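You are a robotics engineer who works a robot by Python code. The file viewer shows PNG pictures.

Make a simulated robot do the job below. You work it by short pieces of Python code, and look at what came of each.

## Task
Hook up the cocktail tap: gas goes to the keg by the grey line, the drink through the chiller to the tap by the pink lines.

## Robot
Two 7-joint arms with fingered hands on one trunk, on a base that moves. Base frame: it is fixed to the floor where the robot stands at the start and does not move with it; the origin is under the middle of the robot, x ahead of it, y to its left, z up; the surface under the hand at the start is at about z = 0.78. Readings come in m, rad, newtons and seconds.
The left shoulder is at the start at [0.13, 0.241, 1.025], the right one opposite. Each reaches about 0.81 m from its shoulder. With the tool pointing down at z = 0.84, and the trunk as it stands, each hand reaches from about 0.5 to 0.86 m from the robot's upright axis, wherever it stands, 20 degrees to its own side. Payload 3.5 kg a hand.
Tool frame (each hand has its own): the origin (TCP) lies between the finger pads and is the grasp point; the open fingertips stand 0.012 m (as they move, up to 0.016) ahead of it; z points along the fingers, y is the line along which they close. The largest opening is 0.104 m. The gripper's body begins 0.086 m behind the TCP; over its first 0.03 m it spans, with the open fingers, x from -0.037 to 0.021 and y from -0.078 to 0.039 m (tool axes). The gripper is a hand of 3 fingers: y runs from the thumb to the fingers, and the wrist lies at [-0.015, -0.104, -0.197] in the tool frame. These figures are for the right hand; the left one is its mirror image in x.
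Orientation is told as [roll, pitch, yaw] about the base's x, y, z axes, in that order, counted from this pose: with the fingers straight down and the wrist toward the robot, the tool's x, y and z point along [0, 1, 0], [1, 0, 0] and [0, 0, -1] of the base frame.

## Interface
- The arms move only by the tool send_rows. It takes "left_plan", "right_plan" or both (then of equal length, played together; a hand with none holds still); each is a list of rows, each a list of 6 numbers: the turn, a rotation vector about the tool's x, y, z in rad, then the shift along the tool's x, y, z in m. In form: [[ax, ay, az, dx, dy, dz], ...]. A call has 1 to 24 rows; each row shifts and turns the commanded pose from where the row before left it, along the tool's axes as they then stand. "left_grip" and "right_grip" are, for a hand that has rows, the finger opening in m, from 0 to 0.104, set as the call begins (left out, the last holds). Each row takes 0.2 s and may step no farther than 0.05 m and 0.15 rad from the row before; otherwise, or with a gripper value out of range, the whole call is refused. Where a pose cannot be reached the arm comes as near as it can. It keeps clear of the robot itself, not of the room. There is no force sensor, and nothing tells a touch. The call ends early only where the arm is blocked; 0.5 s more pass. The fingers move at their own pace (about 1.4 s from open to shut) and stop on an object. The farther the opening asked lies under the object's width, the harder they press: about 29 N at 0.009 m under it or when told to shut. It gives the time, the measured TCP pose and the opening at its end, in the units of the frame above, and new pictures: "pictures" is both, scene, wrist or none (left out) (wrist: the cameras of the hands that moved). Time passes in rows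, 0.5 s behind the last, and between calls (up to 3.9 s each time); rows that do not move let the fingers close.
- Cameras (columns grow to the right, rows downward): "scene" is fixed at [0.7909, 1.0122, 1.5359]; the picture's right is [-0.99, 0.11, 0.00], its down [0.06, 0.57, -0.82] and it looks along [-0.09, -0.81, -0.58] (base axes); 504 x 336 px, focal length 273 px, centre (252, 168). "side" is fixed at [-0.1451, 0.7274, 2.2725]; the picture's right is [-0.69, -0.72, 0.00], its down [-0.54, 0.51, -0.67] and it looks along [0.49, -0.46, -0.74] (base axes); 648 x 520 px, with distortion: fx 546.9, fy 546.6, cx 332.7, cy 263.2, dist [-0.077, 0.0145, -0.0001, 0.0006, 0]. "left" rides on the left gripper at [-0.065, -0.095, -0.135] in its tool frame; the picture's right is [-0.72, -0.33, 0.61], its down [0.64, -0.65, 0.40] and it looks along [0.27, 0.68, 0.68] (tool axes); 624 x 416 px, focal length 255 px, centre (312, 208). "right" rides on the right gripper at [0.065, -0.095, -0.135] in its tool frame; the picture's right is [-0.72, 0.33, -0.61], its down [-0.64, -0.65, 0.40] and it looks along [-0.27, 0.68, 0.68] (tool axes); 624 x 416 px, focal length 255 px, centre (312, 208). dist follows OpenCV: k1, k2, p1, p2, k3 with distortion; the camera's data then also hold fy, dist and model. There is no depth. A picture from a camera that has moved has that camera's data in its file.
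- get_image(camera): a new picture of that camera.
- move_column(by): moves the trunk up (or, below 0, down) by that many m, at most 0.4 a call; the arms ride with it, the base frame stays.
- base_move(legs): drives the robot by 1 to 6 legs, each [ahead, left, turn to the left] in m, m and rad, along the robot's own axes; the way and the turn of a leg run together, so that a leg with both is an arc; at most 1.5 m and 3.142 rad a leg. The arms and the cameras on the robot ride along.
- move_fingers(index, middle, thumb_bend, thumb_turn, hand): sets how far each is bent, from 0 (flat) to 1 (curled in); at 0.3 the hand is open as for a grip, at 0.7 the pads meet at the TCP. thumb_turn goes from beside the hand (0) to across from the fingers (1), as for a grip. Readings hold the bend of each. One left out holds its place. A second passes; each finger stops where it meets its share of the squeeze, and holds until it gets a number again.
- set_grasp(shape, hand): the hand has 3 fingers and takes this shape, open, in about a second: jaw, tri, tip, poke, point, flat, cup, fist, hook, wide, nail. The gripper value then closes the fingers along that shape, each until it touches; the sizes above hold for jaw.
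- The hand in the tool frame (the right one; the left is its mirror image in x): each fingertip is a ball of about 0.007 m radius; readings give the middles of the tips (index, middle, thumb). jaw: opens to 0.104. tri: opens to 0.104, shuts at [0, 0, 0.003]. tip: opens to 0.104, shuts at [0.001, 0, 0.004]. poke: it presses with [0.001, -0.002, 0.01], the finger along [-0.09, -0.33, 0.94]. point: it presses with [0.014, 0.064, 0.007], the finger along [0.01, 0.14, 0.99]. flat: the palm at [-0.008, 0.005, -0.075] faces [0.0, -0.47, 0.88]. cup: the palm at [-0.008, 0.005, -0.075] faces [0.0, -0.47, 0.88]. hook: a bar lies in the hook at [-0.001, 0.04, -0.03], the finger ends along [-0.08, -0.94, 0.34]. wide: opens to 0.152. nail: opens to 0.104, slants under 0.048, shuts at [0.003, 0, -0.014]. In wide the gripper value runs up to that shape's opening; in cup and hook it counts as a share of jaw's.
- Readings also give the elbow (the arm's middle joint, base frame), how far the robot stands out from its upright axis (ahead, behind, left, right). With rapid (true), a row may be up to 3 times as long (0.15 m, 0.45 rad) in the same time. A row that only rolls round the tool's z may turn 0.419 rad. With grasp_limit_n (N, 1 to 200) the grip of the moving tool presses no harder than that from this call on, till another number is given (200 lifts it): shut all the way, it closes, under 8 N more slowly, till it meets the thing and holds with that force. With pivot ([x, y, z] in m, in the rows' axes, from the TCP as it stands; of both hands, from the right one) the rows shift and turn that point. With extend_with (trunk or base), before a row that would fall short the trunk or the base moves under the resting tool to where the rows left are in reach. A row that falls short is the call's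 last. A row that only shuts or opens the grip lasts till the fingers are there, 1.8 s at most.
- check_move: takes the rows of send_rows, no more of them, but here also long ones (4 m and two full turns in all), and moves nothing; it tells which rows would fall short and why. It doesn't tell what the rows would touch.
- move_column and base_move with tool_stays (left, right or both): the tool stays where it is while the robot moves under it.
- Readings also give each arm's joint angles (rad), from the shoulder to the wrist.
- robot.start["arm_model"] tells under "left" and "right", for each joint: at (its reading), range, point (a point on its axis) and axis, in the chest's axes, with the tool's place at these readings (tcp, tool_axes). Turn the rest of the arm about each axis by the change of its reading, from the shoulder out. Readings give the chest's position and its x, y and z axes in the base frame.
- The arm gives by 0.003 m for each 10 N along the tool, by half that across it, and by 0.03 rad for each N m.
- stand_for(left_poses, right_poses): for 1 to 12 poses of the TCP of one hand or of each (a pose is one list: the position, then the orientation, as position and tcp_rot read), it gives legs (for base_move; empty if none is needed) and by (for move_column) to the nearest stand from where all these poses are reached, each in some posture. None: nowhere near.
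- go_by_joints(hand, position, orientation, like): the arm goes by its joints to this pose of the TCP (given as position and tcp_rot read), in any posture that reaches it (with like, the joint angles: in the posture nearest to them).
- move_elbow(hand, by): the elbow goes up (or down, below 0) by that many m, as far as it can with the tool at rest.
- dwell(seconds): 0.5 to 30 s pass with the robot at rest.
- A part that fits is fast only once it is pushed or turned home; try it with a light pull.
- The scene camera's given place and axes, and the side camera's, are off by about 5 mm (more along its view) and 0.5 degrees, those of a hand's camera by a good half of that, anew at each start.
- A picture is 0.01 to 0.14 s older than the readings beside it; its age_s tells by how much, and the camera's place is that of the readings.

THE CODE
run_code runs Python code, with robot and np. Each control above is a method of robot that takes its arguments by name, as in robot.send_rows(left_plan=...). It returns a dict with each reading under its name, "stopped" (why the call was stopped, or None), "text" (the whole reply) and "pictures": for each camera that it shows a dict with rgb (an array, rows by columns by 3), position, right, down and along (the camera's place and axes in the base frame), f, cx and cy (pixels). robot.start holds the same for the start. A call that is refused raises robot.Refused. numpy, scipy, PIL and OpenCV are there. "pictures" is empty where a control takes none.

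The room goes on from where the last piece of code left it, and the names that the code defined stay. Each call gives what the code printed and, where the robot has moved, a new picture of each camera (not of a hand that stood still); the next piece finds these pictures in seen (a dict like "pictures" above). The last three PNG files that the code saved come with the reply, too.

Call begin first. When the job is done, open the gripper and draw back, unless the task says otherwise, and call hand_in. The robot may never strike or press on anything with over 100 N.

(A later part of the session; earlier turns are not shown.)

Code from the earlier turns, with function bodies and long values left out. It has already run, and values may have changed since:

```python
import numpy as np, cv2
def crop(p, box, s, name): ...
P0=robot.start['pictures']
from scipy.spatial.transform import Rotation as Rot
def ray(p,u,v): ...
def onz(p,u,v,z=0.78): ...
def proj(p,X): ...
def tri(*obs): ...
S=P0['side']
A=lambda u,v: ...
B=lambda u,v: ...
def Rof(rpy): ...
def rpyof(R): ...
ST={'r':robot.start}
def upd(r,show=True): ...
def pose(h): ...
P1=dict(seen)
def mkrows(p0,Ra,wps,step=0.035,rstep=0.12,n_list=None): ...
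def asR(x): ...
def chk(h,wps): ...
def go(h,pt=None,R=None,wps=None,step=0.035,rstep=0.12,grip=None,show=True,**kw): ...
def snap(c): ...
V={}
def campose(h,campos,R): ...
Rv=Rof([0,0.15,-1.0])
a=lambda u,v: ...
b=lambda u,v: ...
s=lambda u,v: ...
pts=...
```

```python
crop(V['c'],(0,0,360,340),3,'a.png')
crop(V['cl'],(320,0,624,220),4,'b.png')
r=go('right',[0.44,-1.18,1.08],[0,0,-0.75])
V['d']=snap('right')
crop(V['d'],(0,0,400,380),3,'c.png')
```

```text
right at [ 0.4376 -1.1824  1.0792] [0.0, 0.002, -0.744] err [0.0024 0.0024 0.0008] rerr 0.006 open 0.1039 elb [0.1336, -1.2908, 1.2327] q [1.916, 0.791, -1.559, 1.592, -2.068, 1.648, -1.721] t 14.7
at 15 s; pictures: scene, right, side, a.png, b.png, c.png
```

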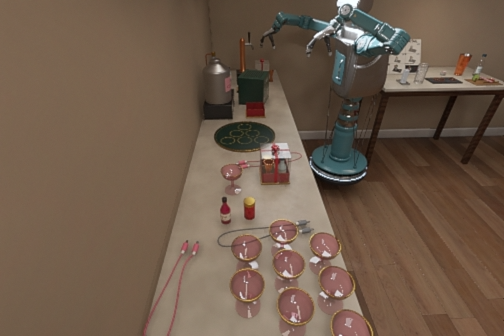

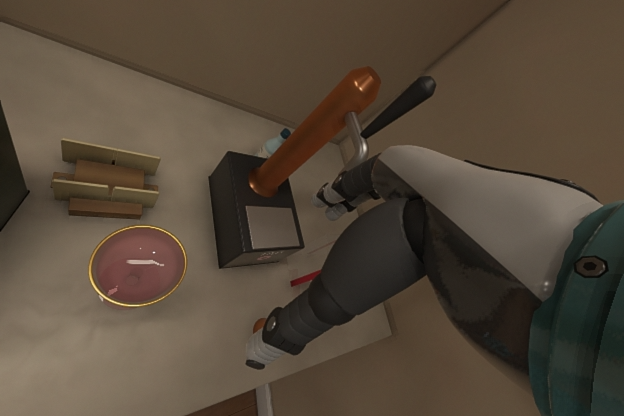

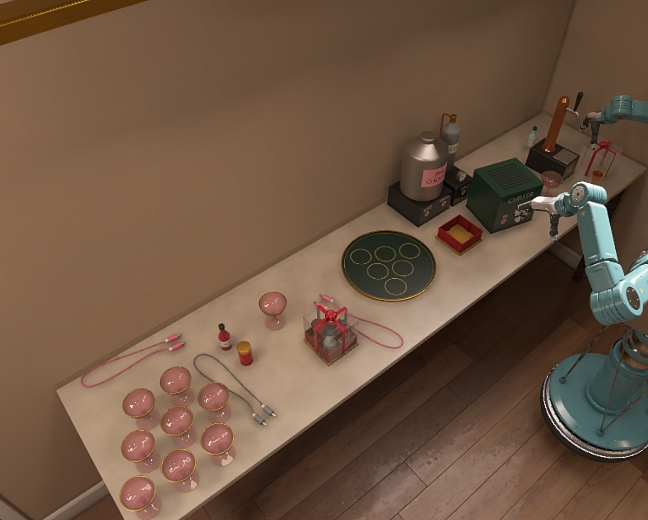

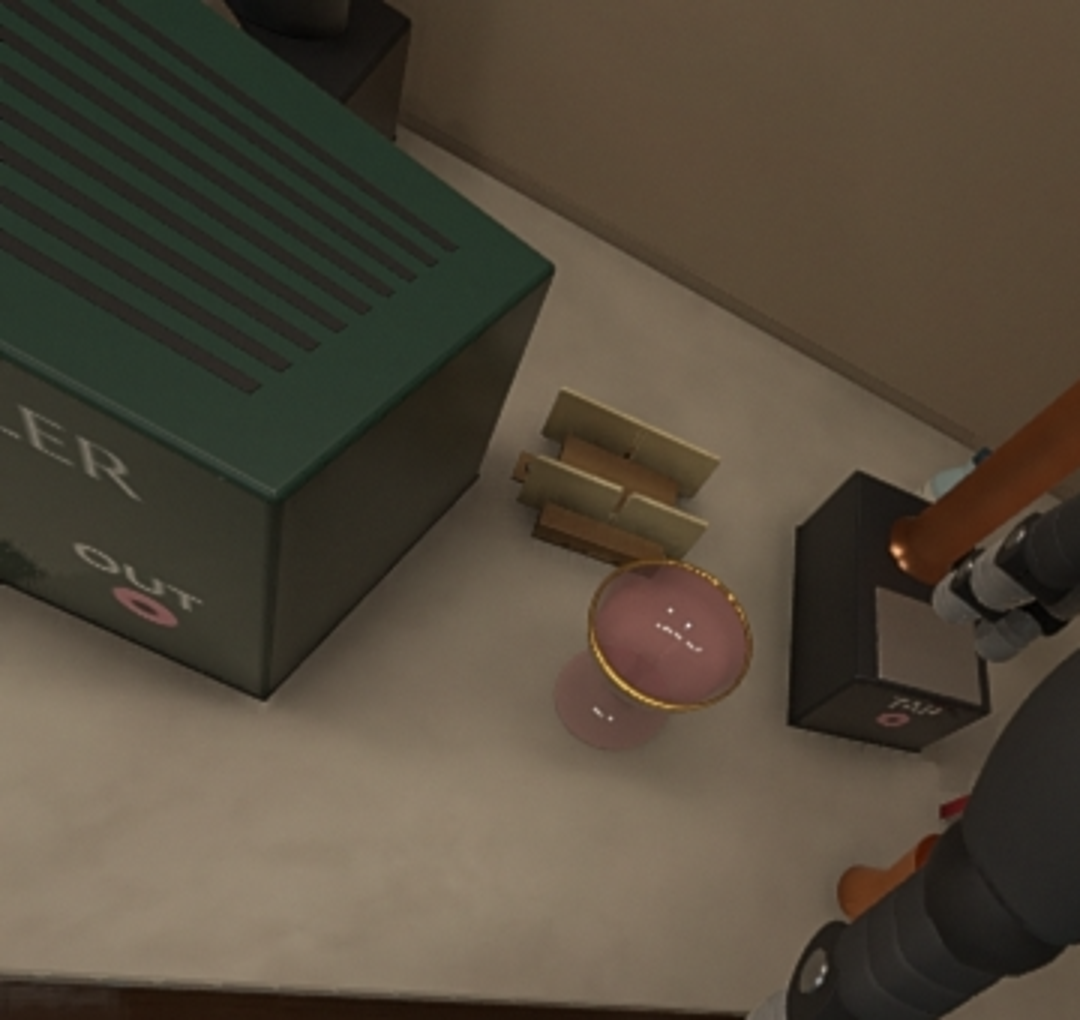

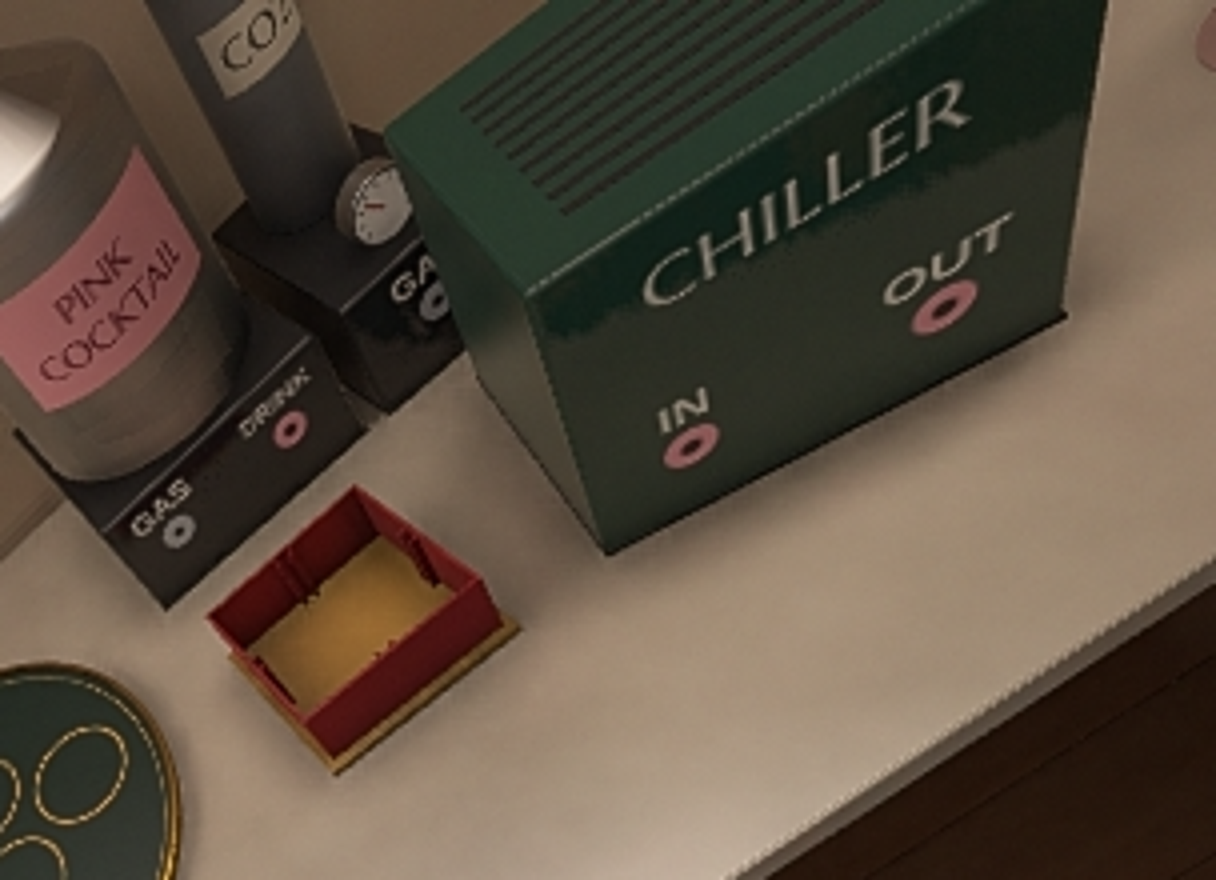

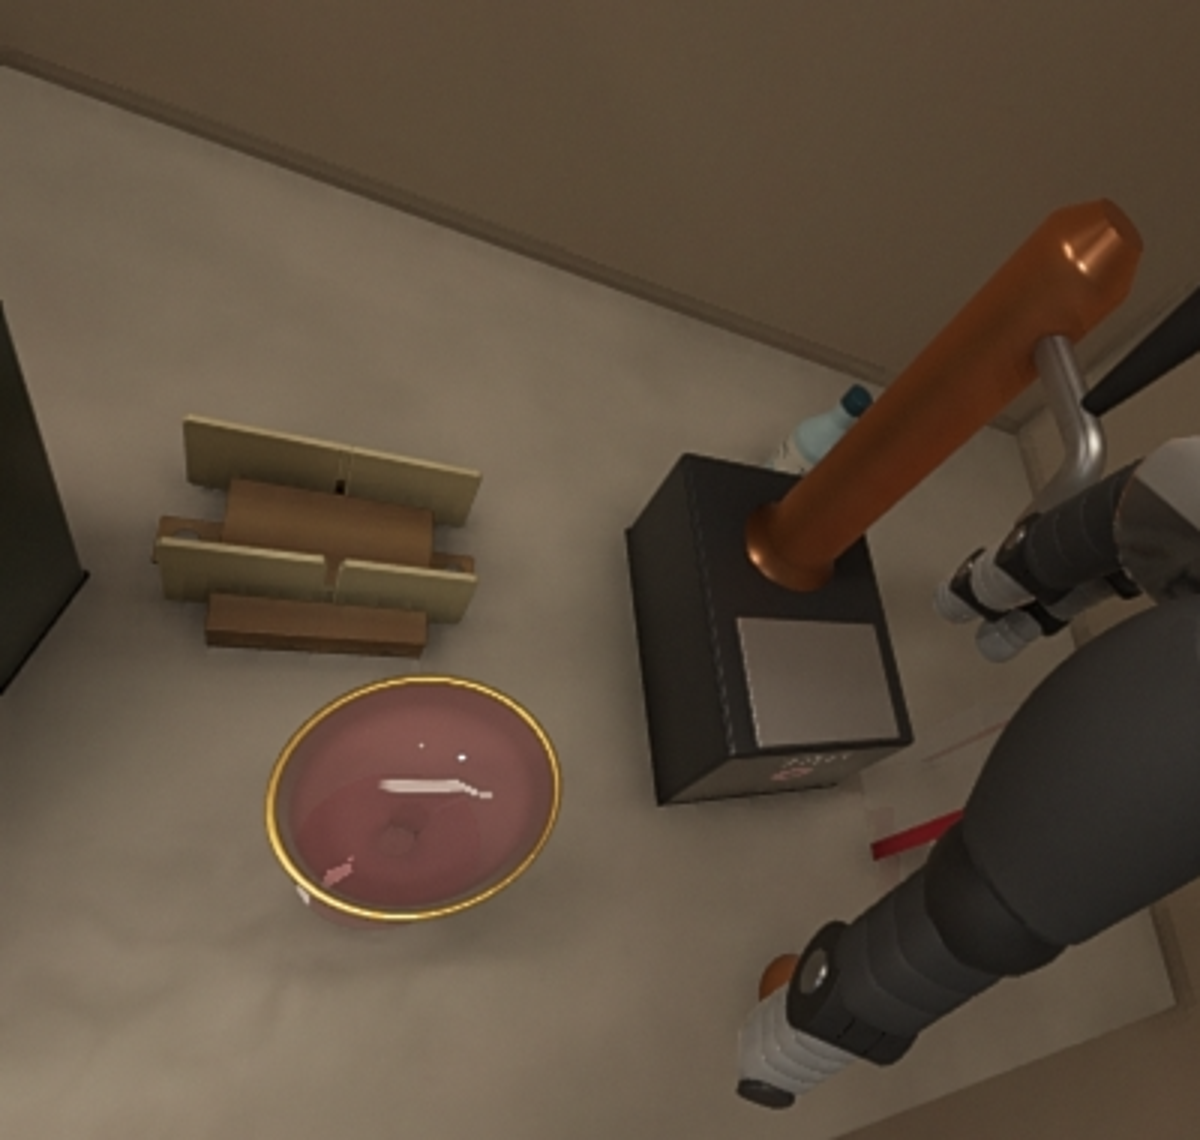

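```python
c=lambda u,v:(V['c'],u/3,v/3)
d=lambda u,v:(V['d'],u/3,v/3)
cl=lambda u,v:(V['cl'],320+u/4,v/4)
pts2=dict(
chil_br=[c(479,476),d(88,573)],
chil_fr=[c(265,699),cl(1066,318),s(647,600)],
chil_frt=[c(274,497),s(693,457),a(1047,890)],
chil_brt=[c(554,268),s(582,352)],
chil_fl=[cl(609,555),a(518,756),b(674,996)],
chil_flt=[cl(527,295),a(682,686)],
chil_blt=[cl(385,132),a(825,370),b(820,529)],
chilOUT=[c(145,607),cl(944,307),s(621,577)],
chilIN=[cl(691,446),a(632,784),s(535,606)],
gas=[cl(434,304),a(714,435),b(696,579)],
kegD=[cl(290,429),a(543,358),b(449,606)],
kegG=[cl(179,531),a(359,282),b(146,648)],
tap=[c(892,719),d(791,774),s(800,398)],
tap_fl=[c(789,724),d(659,804)],
tap_fr=[c(919,750),d(836,785)],
tap_flt=[c(860,679),d(733,752)],
tap_frt=[c(988,710),d(911,740)],
tap_bl=[c(796,527),d(626,532)],
div1=[c(563,390),d(185,418)],
div1b=[c(720,459),d(480,473)],
div2=[c(532,455),d(158,540)],
div2b=[c(708,523),d(476,576)],
rack=[c(531,533),d(205,643)],
rackear=[c(522,453),d(162,518)],
glassrim=[c(670,635),d(414,797)],
jig=[c(858,893),d(785,980),s(882,482)],
)
for k,o in pts2.items():
    print(k,*tri(*o), '|', tri(*o[:2])[0])
print(onz(*c(0,975),0.775),onz(*c(740,1014),0.775),onz(*cl(725,876),0.775),onz(*cl(1216,556),0.775), onz(*d(835,1138),.775), onz(*d(1178,1005),.775))
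```

```text
chil_br [ 0.6302 -1.0128  0.7715] [0.0014, 0.0014] | [ 0.6302 -1.0128  0.7715]
chil_fr [ 0.4561 -0.9521  0.7783] [0.001, 0.0025, 0.0016] | [ 0.4565 -0.9521  0.7793]
chil_frt [ 0.459  -0.9515  0.9641] [0.0002, 0.0031, 0.0032] | [ 0.4601 -0.9508  0.961 ]
chil_brt [ 0.6244 -1.0117  0.962 ] [0.0007, 0.0007] | [ 0.6244 -1.0117  0.962 ]
chil_fl [ 0.5247 -0.7652  0.7809] [0.0008, 0.0012, 0.001] | [ 0.523  -0.7643  0.7844]
chil_flt [ 0.5257 -0.7677  0.9669] [0.0006, 0.0006] | [ 0.5257 -0.7677  0.9669]
chil_blt [ 0.6935 -0.8296  0.9632] [0.0015, 0.0006, 0.001] | [ 0.6929 -0.8288  0.9635]
chilOUT [ 0.472  -0.9069  0.8274] [0.0016, 0.0027, 0.0012] | [ 0.472  -0.907   0.8285]
chilIN [ 0.5079 -0.8096  0.8277] [0.0018, 0.0004, 0.002] | [ 0.5077 -0.8085  0.8312]
gas [ 0.7218 -0.8346  0.8271] [0.0014, 0.0011, 0.001] | [ 0.7186 -0.8323  0.8305]
kegD [ 0.7343 -0.7226  0.8279] [0.0011, 0.001, 0.0009] | [ 0.7302 -0.7218  0.8321]
kegG [ 0.7414 -0.6271  0.8282] [0.0014, 0.0012, 0.0013] | [ 0.7366 -0.6273  0.8328]
tap [ 0.4973 -1.305   0.8208] [0.0004, 0.0005, 0.0006] | [ 0.4983 -1.3062  0.8188]
tap_fl [ 0.5002 -1.2464  0.7691] [0.0002, 0.0002] | [ 0.5002 -1.2464  0.7691]
tap_fr [ 0.4966 -1.3637  0.776 ] [0.0007, 0.0007] | [ 0.4966 -1.3637  0.776 ]
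tap_flt [ 0.5052 -1.2542  0.8549] [0.0003, 0.0003] | [ 0.5052 -1.2542  0.8549]
tap_frt [ 0.5007 -1.3634  0.8641] [0.0009, 0.0009] | [ 0.5007 -1.3634  0.8641]
tap_bl [ 0.6864 -1.2508  0.7623] [0.0002, 0.0002] | [ 0.6864 -1.2508  0.7623]
div1 [ 0.6818 -1.0427  0.8232] [0.0019, 0.0019] | [ 0.6818 -1.0427  0.8232]
div1b [ 0.6784 -1.1554  0.8189] [0.0011, 0.0011] | [ 0.6784 -1.1554  0.8189]
div2 [ 0.6265 -1.036   0.815 ] [0.0003, 0.0003] | [ 0.6265 -1.036   0.815 ]
div2b [ 0.614  -1.1495  0.8236] [0.0009, 0.0009] | [ 0.614  -1.1495  0.8236]
rack [ 0.5987 -1.0504  0.7705] [0.0006, 0.0006] | [ 0.5987 -1.0504  0.7705]
rackear [ 0.6623 -1.0336  0.7683] [0.0015, 0.0015] | [ 0.6623 -1.0336  0.7683]
glassrim [ 0.4927 -1.115   0.8757] [0.0015, 0.0015] | [ 0.4927 -1.115   0.8757]
jig [ 0.3838 -1.3072  0.7698] [0.0023, 0.0041, 0.0031] | [ 0.3862 -1.3186  0.748 ]
[ 0.3304 -0.9067  0.775 ] [ 0.3067 -1.2172  0.775 ] [ 0.3581 -0.6668  0.775 ] [ 0.3398 -0.875   0.775 ] [ 0.3018 -1.3168  0.775 ] [ 0.2768 -1.6531  0.775 ]
at 15 s; pictures: none, as the robot has not moved
```

```python
import time
r=go('right',[0.34,-1.05,1.13],[0,0,-0.06])
r=go('right',[0.30,-0.92,1.15],[0,0,1.0])
r=upd(robot.send_rows(left_plan=[[0,0,0,0,0,0]],left_grip=0.02))
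print(r['left_fingertips'], r['left_bend'])
chk('left',[([0.36,-0.60,1.10],[0,0,-0.06])])
r=go('left',[0.36,-0.60,1.10],[0,0,-0.06])
```

```text
right at [ 0.3422 -1.0476  1.1292] [0.001, 0.0, -0.065] err [-0.0022 -0.0024  0.0008] rerr 0.005 open 0.1039 elb [0.1158, -1.2979, 1.2503] q [1.995, 0.829, -1.4, 2.046, -1.836, 1.595, -1.944] t 16.4
right at [ 0.3001 -0.9186  1.1501] [-0.009, 0.001, 1.003] err [-0.0001 -0.0014 -0.0001] rerr 0.010 open 0.1039 elb [0.1561, -1.2525, 1.2415] q [1.897, 0.637, -1.237, 1.913, -1.454, 1.312, -2.861] t 18.7
t 20.7 stopped None base [-0.1394, -0.8367, -0.056] trunk [-0.28, 0.474]
  left [0.268, -0.4883, 1.1788] [0.002, -0.002, -0.061] open 0.0197 elb [-0.0368, -0.3094, 1.2678] q [0.513, 1.798, 0.243, 2.175, 1.728, -1.414, 0.649]
  right [0.3005, -0.919, 1.1498] [-0.007, 0.004, 0.999] open 0.1039 elb [0.1561, -1.2525, 1.2415] q [1.897, 0.639, -1.237, 1.913, -1.456, 1.311, -2.859]
[[-0.006, 0.0175, 0.0037], [0.0113, 0.0173, 0.0044], [-0.0002, -0.0177, 0.0026]] [0.62, 0.62, 0.62, 1.0]
every row is in reach
left fingertips at the last pose, as now bent (base frame): [[0.377, -0.606, 1.096], [0.378, -0.589, 1.096], [0.342, -0.598, 1.097]]
left at [ 0.3616 -0.5987  1.0993] [0.001, -0.001, -0.059] err [-0.0016 -0.0013  0.0007] rerr 0.002 open 0.0192 elb [0.06, -0.3977, 1.3693] q [-0.209, 2.321, 0.492, 2.119, 1.599, -0.843, 1.077] t 22.2
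at 22 s; pictures: scene, right, left, side
```

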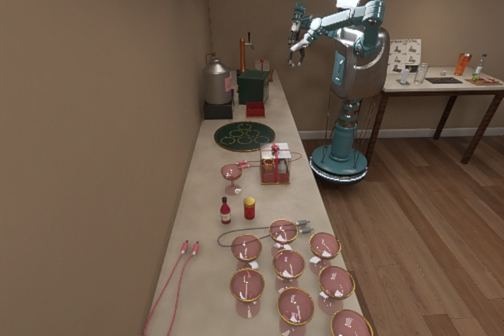

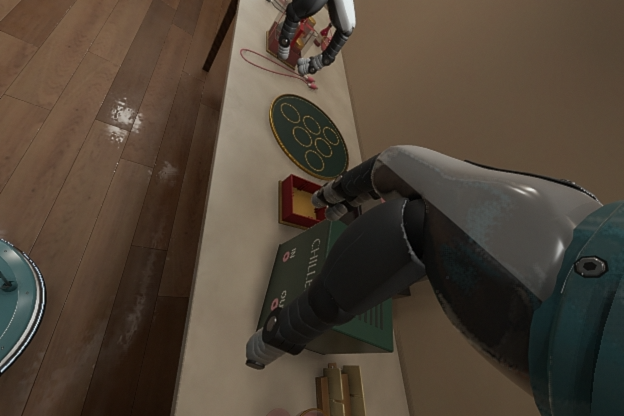

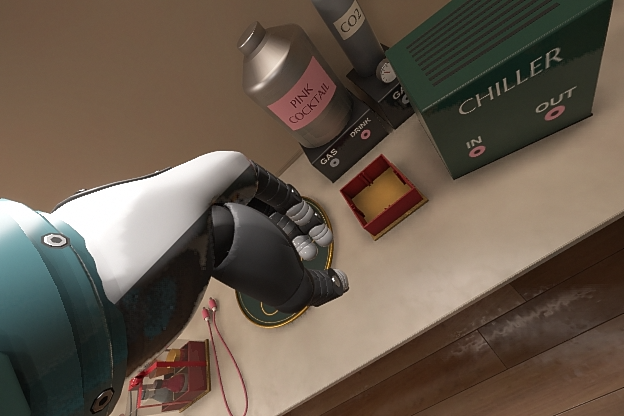

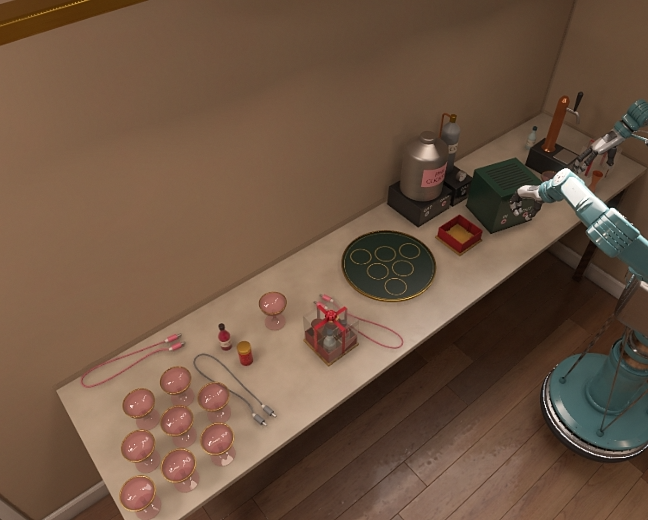

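```python
V['e']=seen['left']
p,R=pose('left'); log=[]
cp=p.copy(); cR=R.copy()
for i,dv in enumerate([[0.01,0,0],[-0.01,0,0],[0,0.01,0],[0,-0.01,0],[0,0,-0.01],[0,0,0.01],[0.002,0,0],[-0.002,0,0],[0,0,0],[0,0,0],[0.0005,0,0],[0.0005,0,0]]):
    r=upd(robot.send_rows(left_plan=[[0,0,0]+dv]),False)
    cp=cp+cR@np.array(dv)
    pm,Rm=pose('left')
    print(dv,(pm-cp)*1000,r['left_tcp_rot'],r['left_joint angles'],r['time'],r['chest position'])
```

```text
[0.01, 0, 0] [ 0.6104  0.6174 -0.41  ] [0.0, -0.003, -0.062] [-0.195, 2.288, 0.473, 2.114, 1.597, -0.845, 1.04] 22.8 [-0.0875, -0.84, 1.1795]
[-0.01, 0, 0] [-0.8  0.5 -1.1] [0.0, -0.003, -0.062] [-0.208, 2.318, 0.489, 2.122, 1.592, -0.84, 1.08] 23.5 [-0.0876, -0.8398, 1.1795]
[0, 0.01, 0] [ 1.2174 -0.3103 -0.21  ] [0.001, -0.003, -0.062] [-0.241, 2.337, 0.504, 2.079, 1.607, -0.829, 1.059] 24.2 [-0.0875, -0.84, 1.1795]
[0, -0.01, 0] [ 0.2 -0.3  0.2] [0.0, -0.004, -0.062] [-0.209, 2.32, 0.49, 2.121, 1.593, -0.838, 1.08] 24.8 [-0.0875, -0.84, 1.1795]
[0, 0, -0.01] [ 0.5106 -0.1906 -0.1   ] [0.001, -0.004, -0.062] [-0.192, 2.318, 0.503, 2.107, 1.632, -0.859, 1.047] 25.3 [-0.0876, -0.84, 1.1795]
[0, 0, 0.01] [-0.6 -0.3  1.3] [0.001, -0.003, -0.062] [-0.204, 2.32, 0.492, 2.121, 1.6, -0.843, 1.075] 25.9 [-0.0873, -0.84, 1.1795]
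[0.002, 0, 0] [-1.2179 -1.2965  0.898 ] [0.0, -0.003, -0.062] [-0.204, 2.313, 0.487, 2.121, 1.597, -0.841, 1.072] 26.3 [-0.0875, -0.8399, 1.1795]
[-0.002, 0, 0] [-0.3  0.4 -0.5] [0.001, -0.003, -0.062] [-0.208, 2.32, 0.489, 2.124, 1.592, -0.838, 1.082] 26.9 [-0.0875, -0.8401, 1.1795]
[0, 0, 0] [-0.3  0.6 -0.5] [0.001, -0.003, -0.062] [-0.208, 2.32, 0.489, 2.124, 1.592, -0.838, 1.082] 27.1 [-0.0875, -0.84, 1.1795]
[0, 0, 0] [-0.3  0.6 -0.6] [0.001, -0.003, -0.062] [-0.208, 2.32, 0.489, 2.124, 1.592, -0.84, 1.082] 27.4 [-0.0875, -0.84, 1.1795]
[0.0005, 0, 0] [-0.3295  0.1009 -0.6005] [0.001, -0.003, -0.062] [-0.208, 2.32, 0.489, 2.124, 1.592, -0.84, 1.082] 27.7 [-0.0875, -0.84, 1.1795]
[0.0005, 0, 0] [-1.059   0.0017  1.199 ] [0.0, -0.003, -0.062] [-0.204, 2.316, 0.489, 2.122, 1.595, -0.841, 1.075] 28.1 [-0.0875, -0.84, 1.1795]
at 28 s; pictures: scene, side
```

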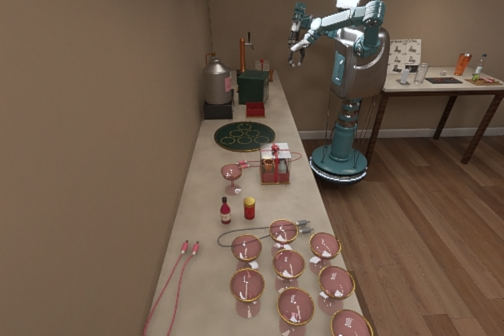

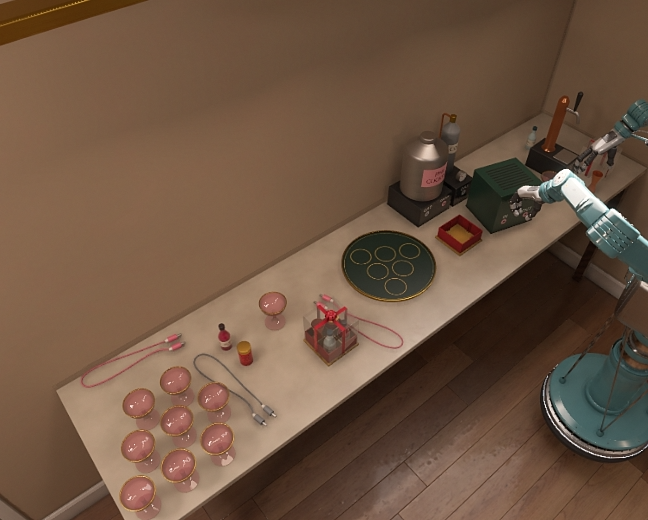

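```python
CMD={}
def sync(h=None):
    for k in ([h] if h else ['left','right']): CMD[k]=pose(k)
sync()
def integ(p,R,rows):
    p=p.copy();R=R.copy()
    for w in rows:
        p=p+R@np.array(w[3:]); R=R@Rot.from_rotvec(w[:3]).as_matrix()
    return p,R
def rep(h):
    r=ST['r'];p,Rc=pose(h);cp,cR=CMD[h]
    print(h,'at',p,r[h+'_tcp_rot'],'meas-cmd mm',np.round((p-cp)*1000,1),'rot',np.round(Rot.from_matrix(Rc@cR.T).as_rotvec(),3),'open',r[h+'_opening'],'bend',r[h+'_bend'],'elb',r[h+'_elbow'],'q',r[h+'_joint angles'],'t',r['time'])
def go(h,pt=None,R=None,wps=None,d=None,step=0.035,rstep=0.12,grip=None,show=True,free=True,**kw):
    p,Rc=CMD[h]
    if wps is None:
        if d is not None: pt=p+np.array(d)
        wps=[(p if pt is None else pt, Rc if R is None else R)]
    wps=[(a,asR(b)) for a,b in wps]
    rows=mkrows(p,Rc,wps,step,rstep)
    for i in range(0,len(rows),24):
        a={h+'_plan':rows[i:i+24]}; a.update(kw)
        if grip is not None: a[h+'_grip']=grip
        r=upd(robot.send_rows(**a),False)
        CMD[h]=integ(*CMD[h],rows[i:i+24])
        if r['stopped']:
            print('STOPPED',r['stopped']); rep(h); sync(h); return r
    if show: rep(h)
    pm,Rm=pose(h);cp,cR=CMD[h]
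    if np.linalg.norm(pm-cp)>0.006 and free: print('!! big error',(pm-cp)); sync(h)
    elif free:
        k=0.3
        CMD[h]=(cp+k*(pm-cp), Rot.from_rotvec(k*Rot.from_matrix(Rm@cR.T).as_rotvec()).as_matrix()@cR)
    return r
def grip(h,w,**kw):
    r=upd(robot.send_rows(**{h+'_plan':[[0]*6],h+'_grip':w},**kw),False); rep(h); print('  tips',r[h+'_fingertips']); return r
def base(legs,**kw):
    r=upd(robot.base_move(legs=legs,**kw)); sync(); return r
def column(by,**kw):
    r=upd(robot.move_column(by=by,**kw)); sync(); return r
def base_to(x,y,th,**kw):
    bx,by,bh=ST['r']['robot x, y, heading']
    legs=[]
    dx,dy=x-bx,y-by
    legs.append([float(np.cos(bh)*dx+np.sin(bh)*dy),float(-np.sin(bh)*dx+np.cos(bh)*dy),0])
    if abs(th-bh)>0.01: legs.append([0,0,float(th-bh)])
    return base(legs,**kw)
Rp=[0,-0.61,-1.2]
r=robot.stand_for(left_poses=[[0.685,-0.79,0.85]+Rp,[0.63,-0.87,0.85]+Rp,[0.66,-0.75,1.0]+Rp])
print(r['text'])
```

```text
legs: [[0.15, 0.0, 0.0]]
by: -0.2
at 28 s; pictures: scene, side
```

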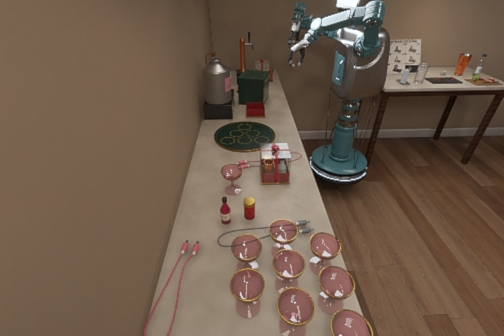

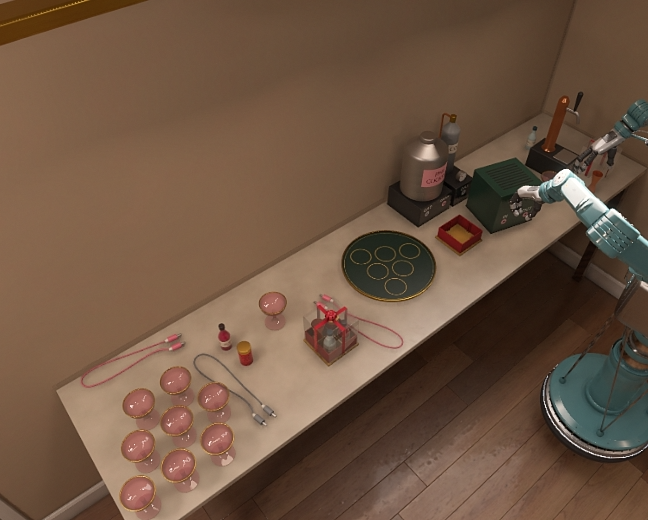

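```python
from scipy.optimize import least_squares
AM=robot.start['arm_model']
def fk_chest(h,q):
    m=AM[h];R=np.eye(3);t=np.zeros(3);pts=[];axs=[]
    for i in range(7):
        a=np.array(m['axis'][i]);a=a/np.linalg.norm(a);pt=np.array(m['point'][i])
        pts.append(R@pt+t);axs.append(R@a)
        Ri=Rot.from_rotvec(a*(q[i]-m['at'][i])).as_matrix()
        t=t+R@(pt-Ri@pt);R=R@Ri
    return R@np.array(m['tcp'])+t,R@np.array(m['tool_axes']).T,np.array(pts),np.array(axs)
def chest_now():
    r=ST['r'];return np.array(r['chest position']),np.array(r['chest axes']).T
def fk(h,q,ch=None):
    cp,cR=ch or chest_now();p,R,pts,axs=fk_chest(h,q)
    return cp+cR@p,cR@R,pts@cR.T+cp
for h in('left','right'):
    p,R,pts=fk(h,ST['r'][h+'_joint angles']);print(p,pose(h)[0],rpyof(R),ST['r'][h+'_tcp_rot']);print(pts)
sc=P0['scene']
def ony(p,u,v,y):
    o,d=ray(p,u,v); return o+d*(y-o[1])/d[1]
crop(sc,(280,40,504,300),4,'a.png')
crop(P1['scene'],(280,0,504,300),4,'b.png')
```

```text
[ 0.3613 -0.5978  1.0996] [ 0.3606 -0.5977  1.1005] [ 0.0016 -0.0039 -0.0615] [0.0, -0.003, -0.062]
[[-0.0574 -0.668   1.1765]
 [-0.0534 -0.6011  1.1765]
 [-0.0282 -0.536   1.2342]
 [ 0.0571 -0.3949  1.3689]
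 [ 0.1352 -0.4449  1.3566]
 [ 0.2571 -0.5766  1.2964]
 [ 0.2903 -0.5786  1.2527]]
[ 0.3    -0.9184  1.1481] [ 0.3001 -0.9199  1.1497] [-0.0073  0.0018  0.9984] [-0.007, 0.004, 0.999]
[[-0.0781 -1.0144  1.1765]
 [-0.0821 -1.0812  1.1765]
 [-0.014  -1.139   1.1906]
 [ 0.1603 -1.2529  1.2362]
 [ 0.2079 -1.1834  1.277 ]
 [ 0.255  -1.0134  1.3457]
 [ 0.2732 -0.9858  1.3017]]
at 28 s; pictures: a.png, b.png
```

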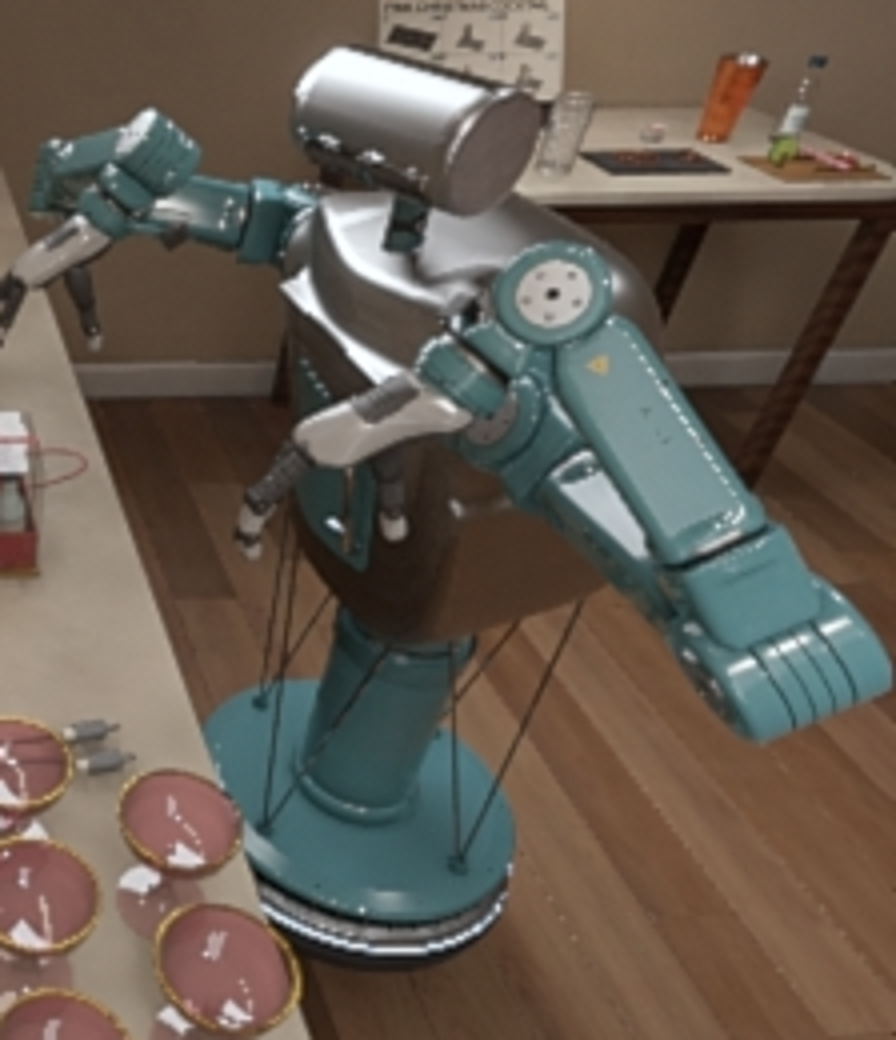

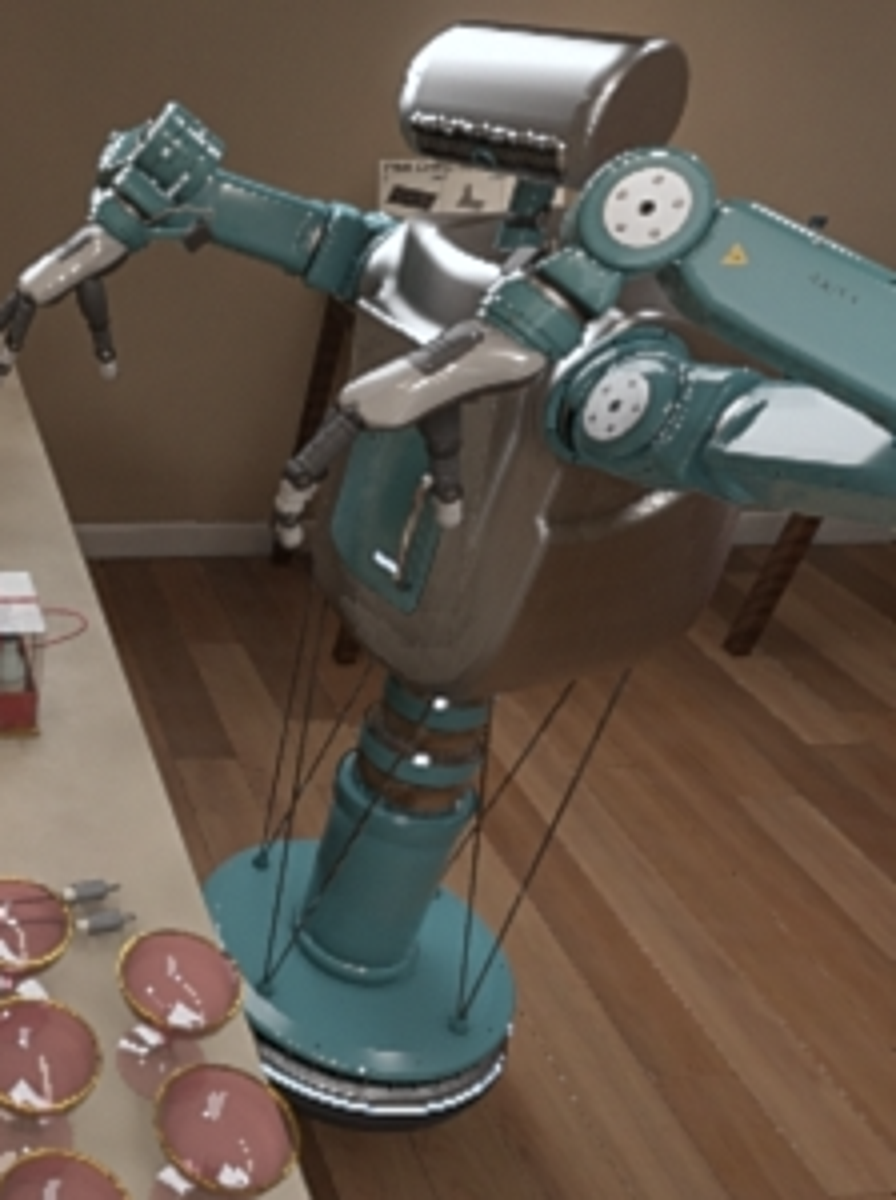

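```python
for uv in [(280+292/4,40+430/4),(280+290/4,40+300/4),(280+305/4,40+560/4)]:
    print(ony(sc,*uv,-0.03), ony(sc,*uv,-0.1))
go('right',[0.42,-1.06,1.10],[0,0,-0.15])
go('left',[0.46,-0.58,1.08],[0,-0.2,-0.6])
r=column(-0.15,tool_stays='both')
print(r['chest position'],r['chest axes'])
r=base([[0.14,0,0]],tool_stays='both')
print(r['chest position'],r['chest axes'])
```

```text
[ 0.1962 -0.03    0.8751] [ 0.1562 -0.1     0.8307]
[ 0.2353 -0.03    1.0412] [ 0.198 -0.1    1.008]
[ 0.1349 -0.03    0.6772] [ 0.0908 -0.1     0.6196]
right at [ 0.4223 -1.0597  1.0988] [0.003, 0.004, -0.15] meas-cmd mm [ 2.3  0.3 -1.2] rot [ 0.004  0.004 -0.   ] open 0.1039 bend [0.3, 0.3, 0.3, 0.97] elb [0.1491, -1.2706, 1.2319] q [1.922, 0.712, -1.459, 1.737, -1.951, 1.494, -2.037] t 30.6
left at [ 0.4588 -0.5784  1.0788] [-0.006, -0.201, -0.598] meas-cmd mm [-1.2  1.6 -1.2] rot [-0.005  0.002  0.001] open 0.0192 bend [0.62, 0.62, 0.62, 1.0] elb [0.1041, -0.3641, 1.288] q [-0.656, 2.128, 0.761, 1.696, 2.0, -0.567, -0.086] t 32.0
t 34.9 stopped None base [-0.1395, -0.8367, -0.056] trunk [-0.125, 0.629]
  left [0.4573, -0.5799, 1.0789] [-0.004, -0.203, -0.596] open 0.0192 elb [0.1176, -0.3587, 1.1703] q [-0.192, 2.094, 0.911, 1.679, 2.089, -0.984, -0.014]
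  right [0.4222, -1.0585, 1.0996] [0.003, 0.002, -0.146] open 0.1039 elb [0.1918, -1.2575, 1.1451] q [2.334, 0.648, -1.26, 1.637, -1.74, 1.812, -2.122]
[-0.0312, -0.8438, 1.031] [[0.9504, -0.0568, -0.3058], [0.0597, 0.9982, 0.0], [0.3052, -0.0183, 0.9521]]
t 38.4 stopped None base [-0.0026, -0.847, -0.058] trunk [-0.127, 0.627]
  left [0.4529, -0.5782, 1.0791] [-0.003, -0.2, -0.595] open 0.0192 elb [0.179, -0.319, 1.0981] q [0.194, 1.738, 0.908, 2.133, 1.983, -1.281, 0.264]
  right [0.4192, -1.0565, 1.0992] [0.003, 0.003, -0.145] open 0.1039 elb [0.2915, -1.299, 1.1569] q [2.421, 0.787, -1.107, 2.093, -1.447, 1.993, -1.761]
[0.1039, -0.8508, 1.0326] [[0.9505, -0.0553, -0.3059], [0.0581, 0.9983, 0.0], [0.3053, -0.0178, 0.9521]]
at 38 s; pictures: scene, right, left, side
```

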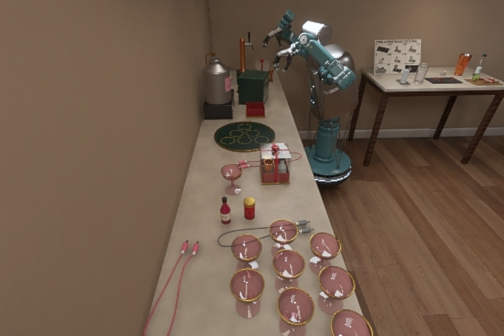

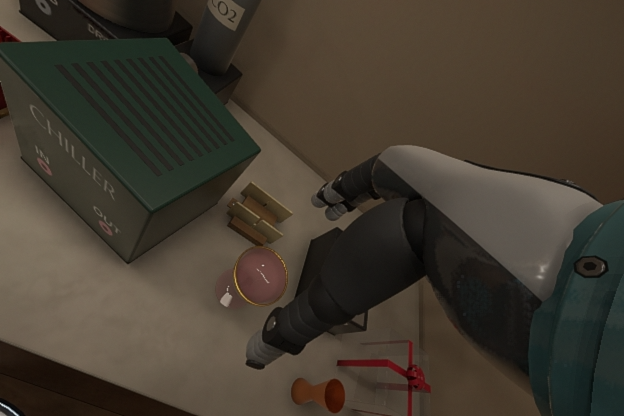

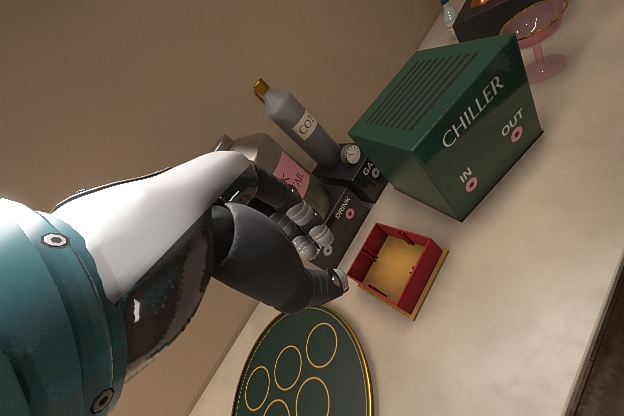

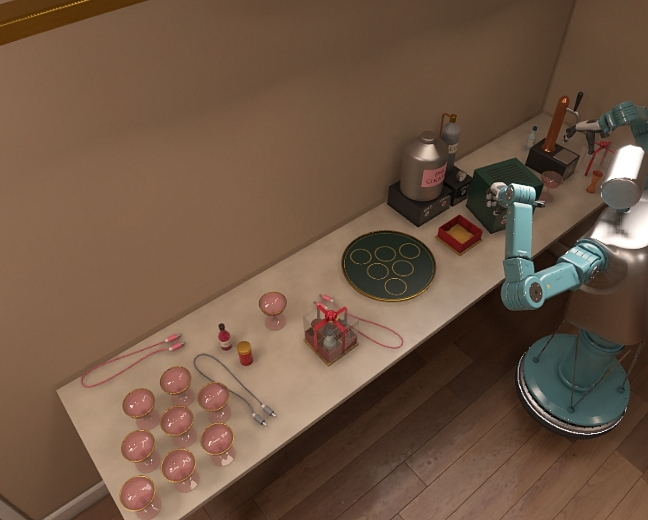

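```python
V['f']=seen['right']; V['fl']=seen['left']
grip('left',0.0)
wps=[([0.66,-0.75,1.0],Rp),([0.682,-0.775,0.90],Rp),([0.682,-0.775,0.86],Rp)]
chk('left',wps+[([0.63,-0.87,0.86],Rp)])
go('left',wps=wps[:2])
```

```text
left at [ 0.4534 -0.5782  1.0788] [-0.003, -0.2, -0.595] meas-cmd mm [ 0.5  0.  -0.3] rot [0. 0. 0.] open 0.0001 bend [0.71, 0.72, 0.7, 1.0] elb [0.179, -0.319, 1.0981] q [0.192, 1.738, 0.908, 2.133, 1.983, -1.279, 0.264] t 39.7
  tips [[-0.0067, 0.0027, 0.0039], [0.012, 0.0, 0.0025], [0.0008, -0.0013, 0.0026]]
left hand would fall short: row 6, 7, 8 (row 6: joint 1, 5 at its end (1 is at the shoulder); short by 0.042 m and 0.017 rad; another posture of the arm reaches the last pose; with extend_with the robot looks for a place from which the rows are in reach)
left fingertips at the last pose, as now bent (base frame): [[0.626, -0.877, 0.858], [0.642, -0.867, 0.858], [0.631, -0.869, 0.857]]
left at [ 0.6818 -0.7749  0.9045] [0.0, -0.602, -1.198] meas-cmd mm [-0.2  0.1  4.5] rot [0.007 0.003 0.002] open 0.0001 bend [0.7, 0.72, 0.73, 1.0] elb [0.3838, -0.4387, 1.0418] q [-1.182, 2.382, 1.368, 1.368, 2.827, -0.56, -1.295] t 42.7
at 43 s; pictures: scene, left, side
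```

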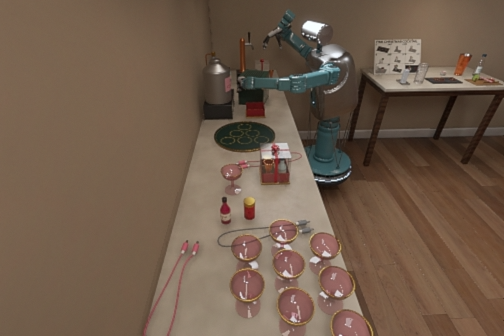

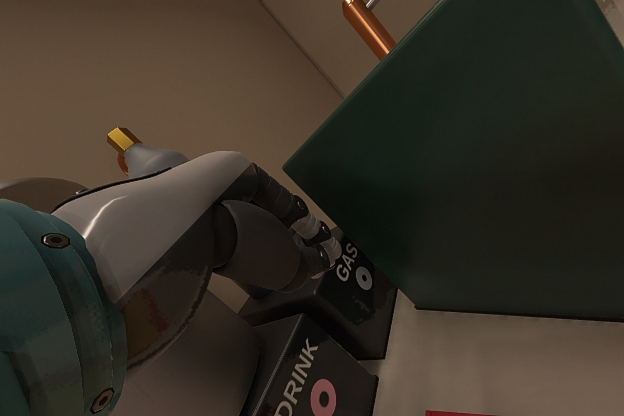

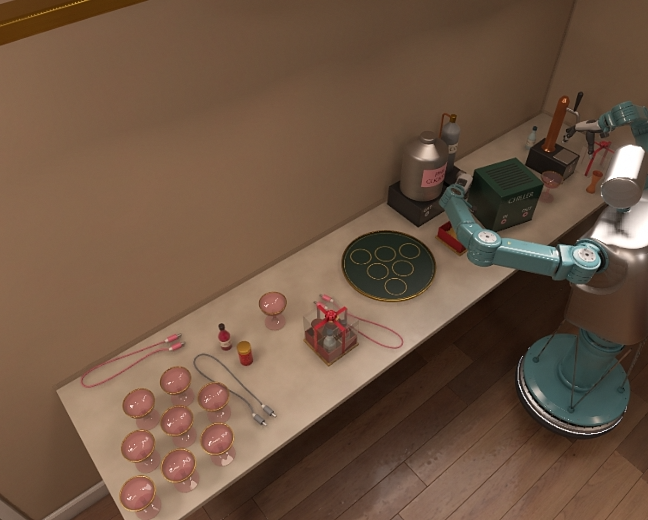

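```python
V['gl']=seen['left']
sync('left')
go('left',wps=[([0.66,-0.75,1.0],Rp),([0.54,-0.66,1.08],Rp)])
def lims(h): return np.array(AM[h]['range'])
def ik(h,p,R,q0,ch=None,w=0.02,wq=0.0):
    ch=ch or chest_now(); L=lims(h); mid=L.mean(1); half=(L[:,1]-L[:,0])/2
    q0=np.clip(q0,L[:,0]+1e-3,L[:,1]-1e-3)
    def f(q):
        pp,RR,_=fk(h,q,ch)
        return np.r_[(pp-p)*10,Rot.from_matrix(RR@R.T).as_rotvec()*2,w*((q-mid)/half)**3,wq*(q-q0)]
    s=least_squares(f,q0,bounds=(L[:,0],L[:,1]),max_nfev=60)
    pp,RR,pts=fk(h,s.x,ch)
    return s.x,np.linalg.norm(pp-p)+0.2*np.linalg.norm(Rot.from_matrix(RR@R.T).as_rotvec()),pts
def margin(h,q):
    L=lims(h); return np.minimum(q-L[:,0],L[:,1]-q)
def postures(h,p,R,ch=None,n=24,show=True):
    L=lims(h);out=[];rng=np.random.default_rng(0)
    for i in range(n):
        q,e,pts=ik(h,np.array(p,float),asR(R),rng.uniform(L[:,0],L[:,1]),ch)
        if e<0.002 and not any(np.abs(q-o[0]).max()<0.3 for o in out): out.append((q,margin(h,q).min(),pts[3]))
    out.sort(key=lambda o:-o[1])
    if show:
        for q,m,e in out: print(np.round(q,2),'margin %.2f'%m,'elbow',np.round(e,2))
    return out
t=time.time()
o=postures('left',[0.66,-0.82,0.86],Rp); print(time.time()-t)
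o=postures('left',[0.54,-0.66,1.08],Rp)
```

```text
left at [ 0.5386 -0.6583  1.0788] [0.002, -0.611, -1.202] meas-cmd mm [-1.4  1.7 -1.2] rot [-0.    -0.002 -0.001] open 0.0001 bend [0.7, 0.72, 0.73, 1.0] elb [0.2485, -0.3405, 1.0938] q [-0.581, 1.869, 1.265, 1.819, 2.639, -0.834, -0.801] t 44.8
[ 1.69  0.72 -1.5   1.47 -0.74  0.46  2.1 ] margin 0.90 elbow [ 0.39 -0.45  0.98]
[ 1.18  0.46 -0.6   1.47  1.57 -0.95 -0.72] margin 0.87 elbow [ 0.37 -0.5   0.87]
[ 1.88  0.71 -1.79  1.47 -0.29  0.39  1.78] margin 0.78 elbow [ 0.39 -0.45  1.02]
[ 2.17  0.59 -2.28  1.47 -2.49 -0.44 -2.07] margin 0.29 elbow [ 0.4  -0.48  1.09]
[-1.01  2.52  0.94  1.47  0.52  0.41  1.17] margin 0.04 elbow [ 0.4  -0.47  1.08]
[-0.95  2.57  0.83  1.47 -2.42 -0.46 -2.11] margin 0.00 elbow [ 0.4  -0.48  1.09]
[ 2.31 -0.4   2.57  1.46 -0.99 -1.52 -2.27] margin 0.00 elbow [ 0.4  -0.73  1.12]
[ 2.31 -0.4   2.57  1.46  2.15  1.52  0.87] margin 0.00 elbow [ 0.4  -0.73  1.12]
5.755933523178101
[ 1.41  0.97 -0.33  1.81  1.98 -1.27 -0.35] margin 0.70 elbow [ 0.32 -0.38  0.97]
[-0.03  2.06  0.52  1.81 -0.02  0.76  1.95] margin 0.51 elbow [ 0.23 -0.36  1.16]
[ 1.99  1.25 -1.18  1.81 -0.76  0.94  2.54] margin 0.46 elbow [ 0.27 -0.34  1.05]
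[-0.6   1.88  1.29  1.81  2.63 -0.84 -0.79] margin 0.23 elbow [ 0.25 -0.34  1.09]
[ 0.13  2.36  0.11  1.81 -2.59 -0.85 -1.65] margin 0.21 elbow [ 0.22 -0.4   1.23]
[ 2.93 -0.2   2.35  1.81 -1.54 -1.86 -2.17] margin 0.04 elbow [ 0.3  -0.66  1.28]
[ 2.94 -0.19  2.36  1.81  1.59  1.84  0.98] margin 0.03 elbow [ 0.3  -0.66  1.28]
at 45 s; pictures: scene, left, side
```

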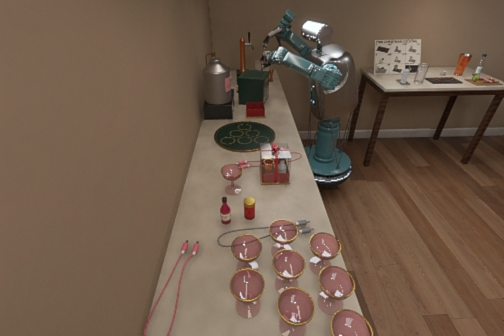

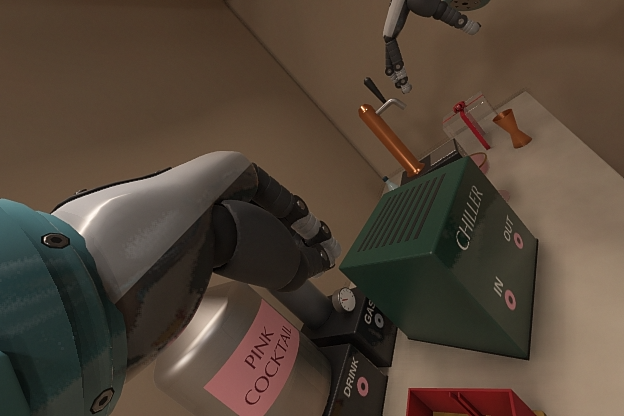

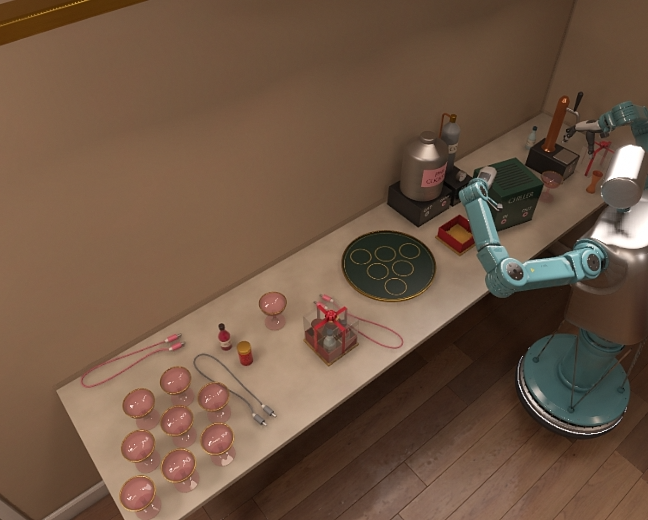

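```python
def gbj(h,p,R,like=None):
    a=dict(hand=h,position=list(map(float,p)),orientation=list(map(float,rpyof(asR(R)))))
    if like is not None: a['like']=list(map(float,like))
    r=upd(robot.go_by_joints(**a),False); sync(h); 
    if r['stopped']: print('STOPPED',r['stopped'])
    rep(h); return r
go('left',[0.48,-0.56,1.12],Rp)
gbj('left',[0.48,-0.56,1.12],Rp,[1.6,1.1,-0.5,1.9,1.98,-1.27,-0.35])
chk('left',wps+[([0.63,-0.87,0.86],Rp)])
```

```text
left at [ 0.4791 -0.5573  1.119 ] [0.001, -0.612, -1.202] meas-cmd mm [-0.9  2.7 -1. ] rot [-0.002 -0.001 -0.001] open 0.0001 bend [0.7, 0.72, 0.73, 1.0] elb [0.1939, -0.3152, 1.067] q [-0.403, 1.662, 1.314, 1.716, 2.634, -1.216, -0.747] t 46.0
left at [ 0.48   -0.5603  1.1205] [-0.001, -0.607, -1.198] meas-cmd mm [0. 0. 0.] rot [0. 0. 0.] open 0.0001 bend [0.7, 0.72, 0.73, 1.0] elb [0.2439, -0.3281, 1.0108] q [1.379, 1.306, -0.232, 1.723, 2.34, -1.384, -0.506] t 49.8
every row is in reach
left fingertips at the last pose, as now bent (base frame): [[0.626, -0.878, 0.86], [0.64, -0.867, 0.858], [0.631, -0.872, 0.86]]
at 50 s; pictures: scene, left, side
```

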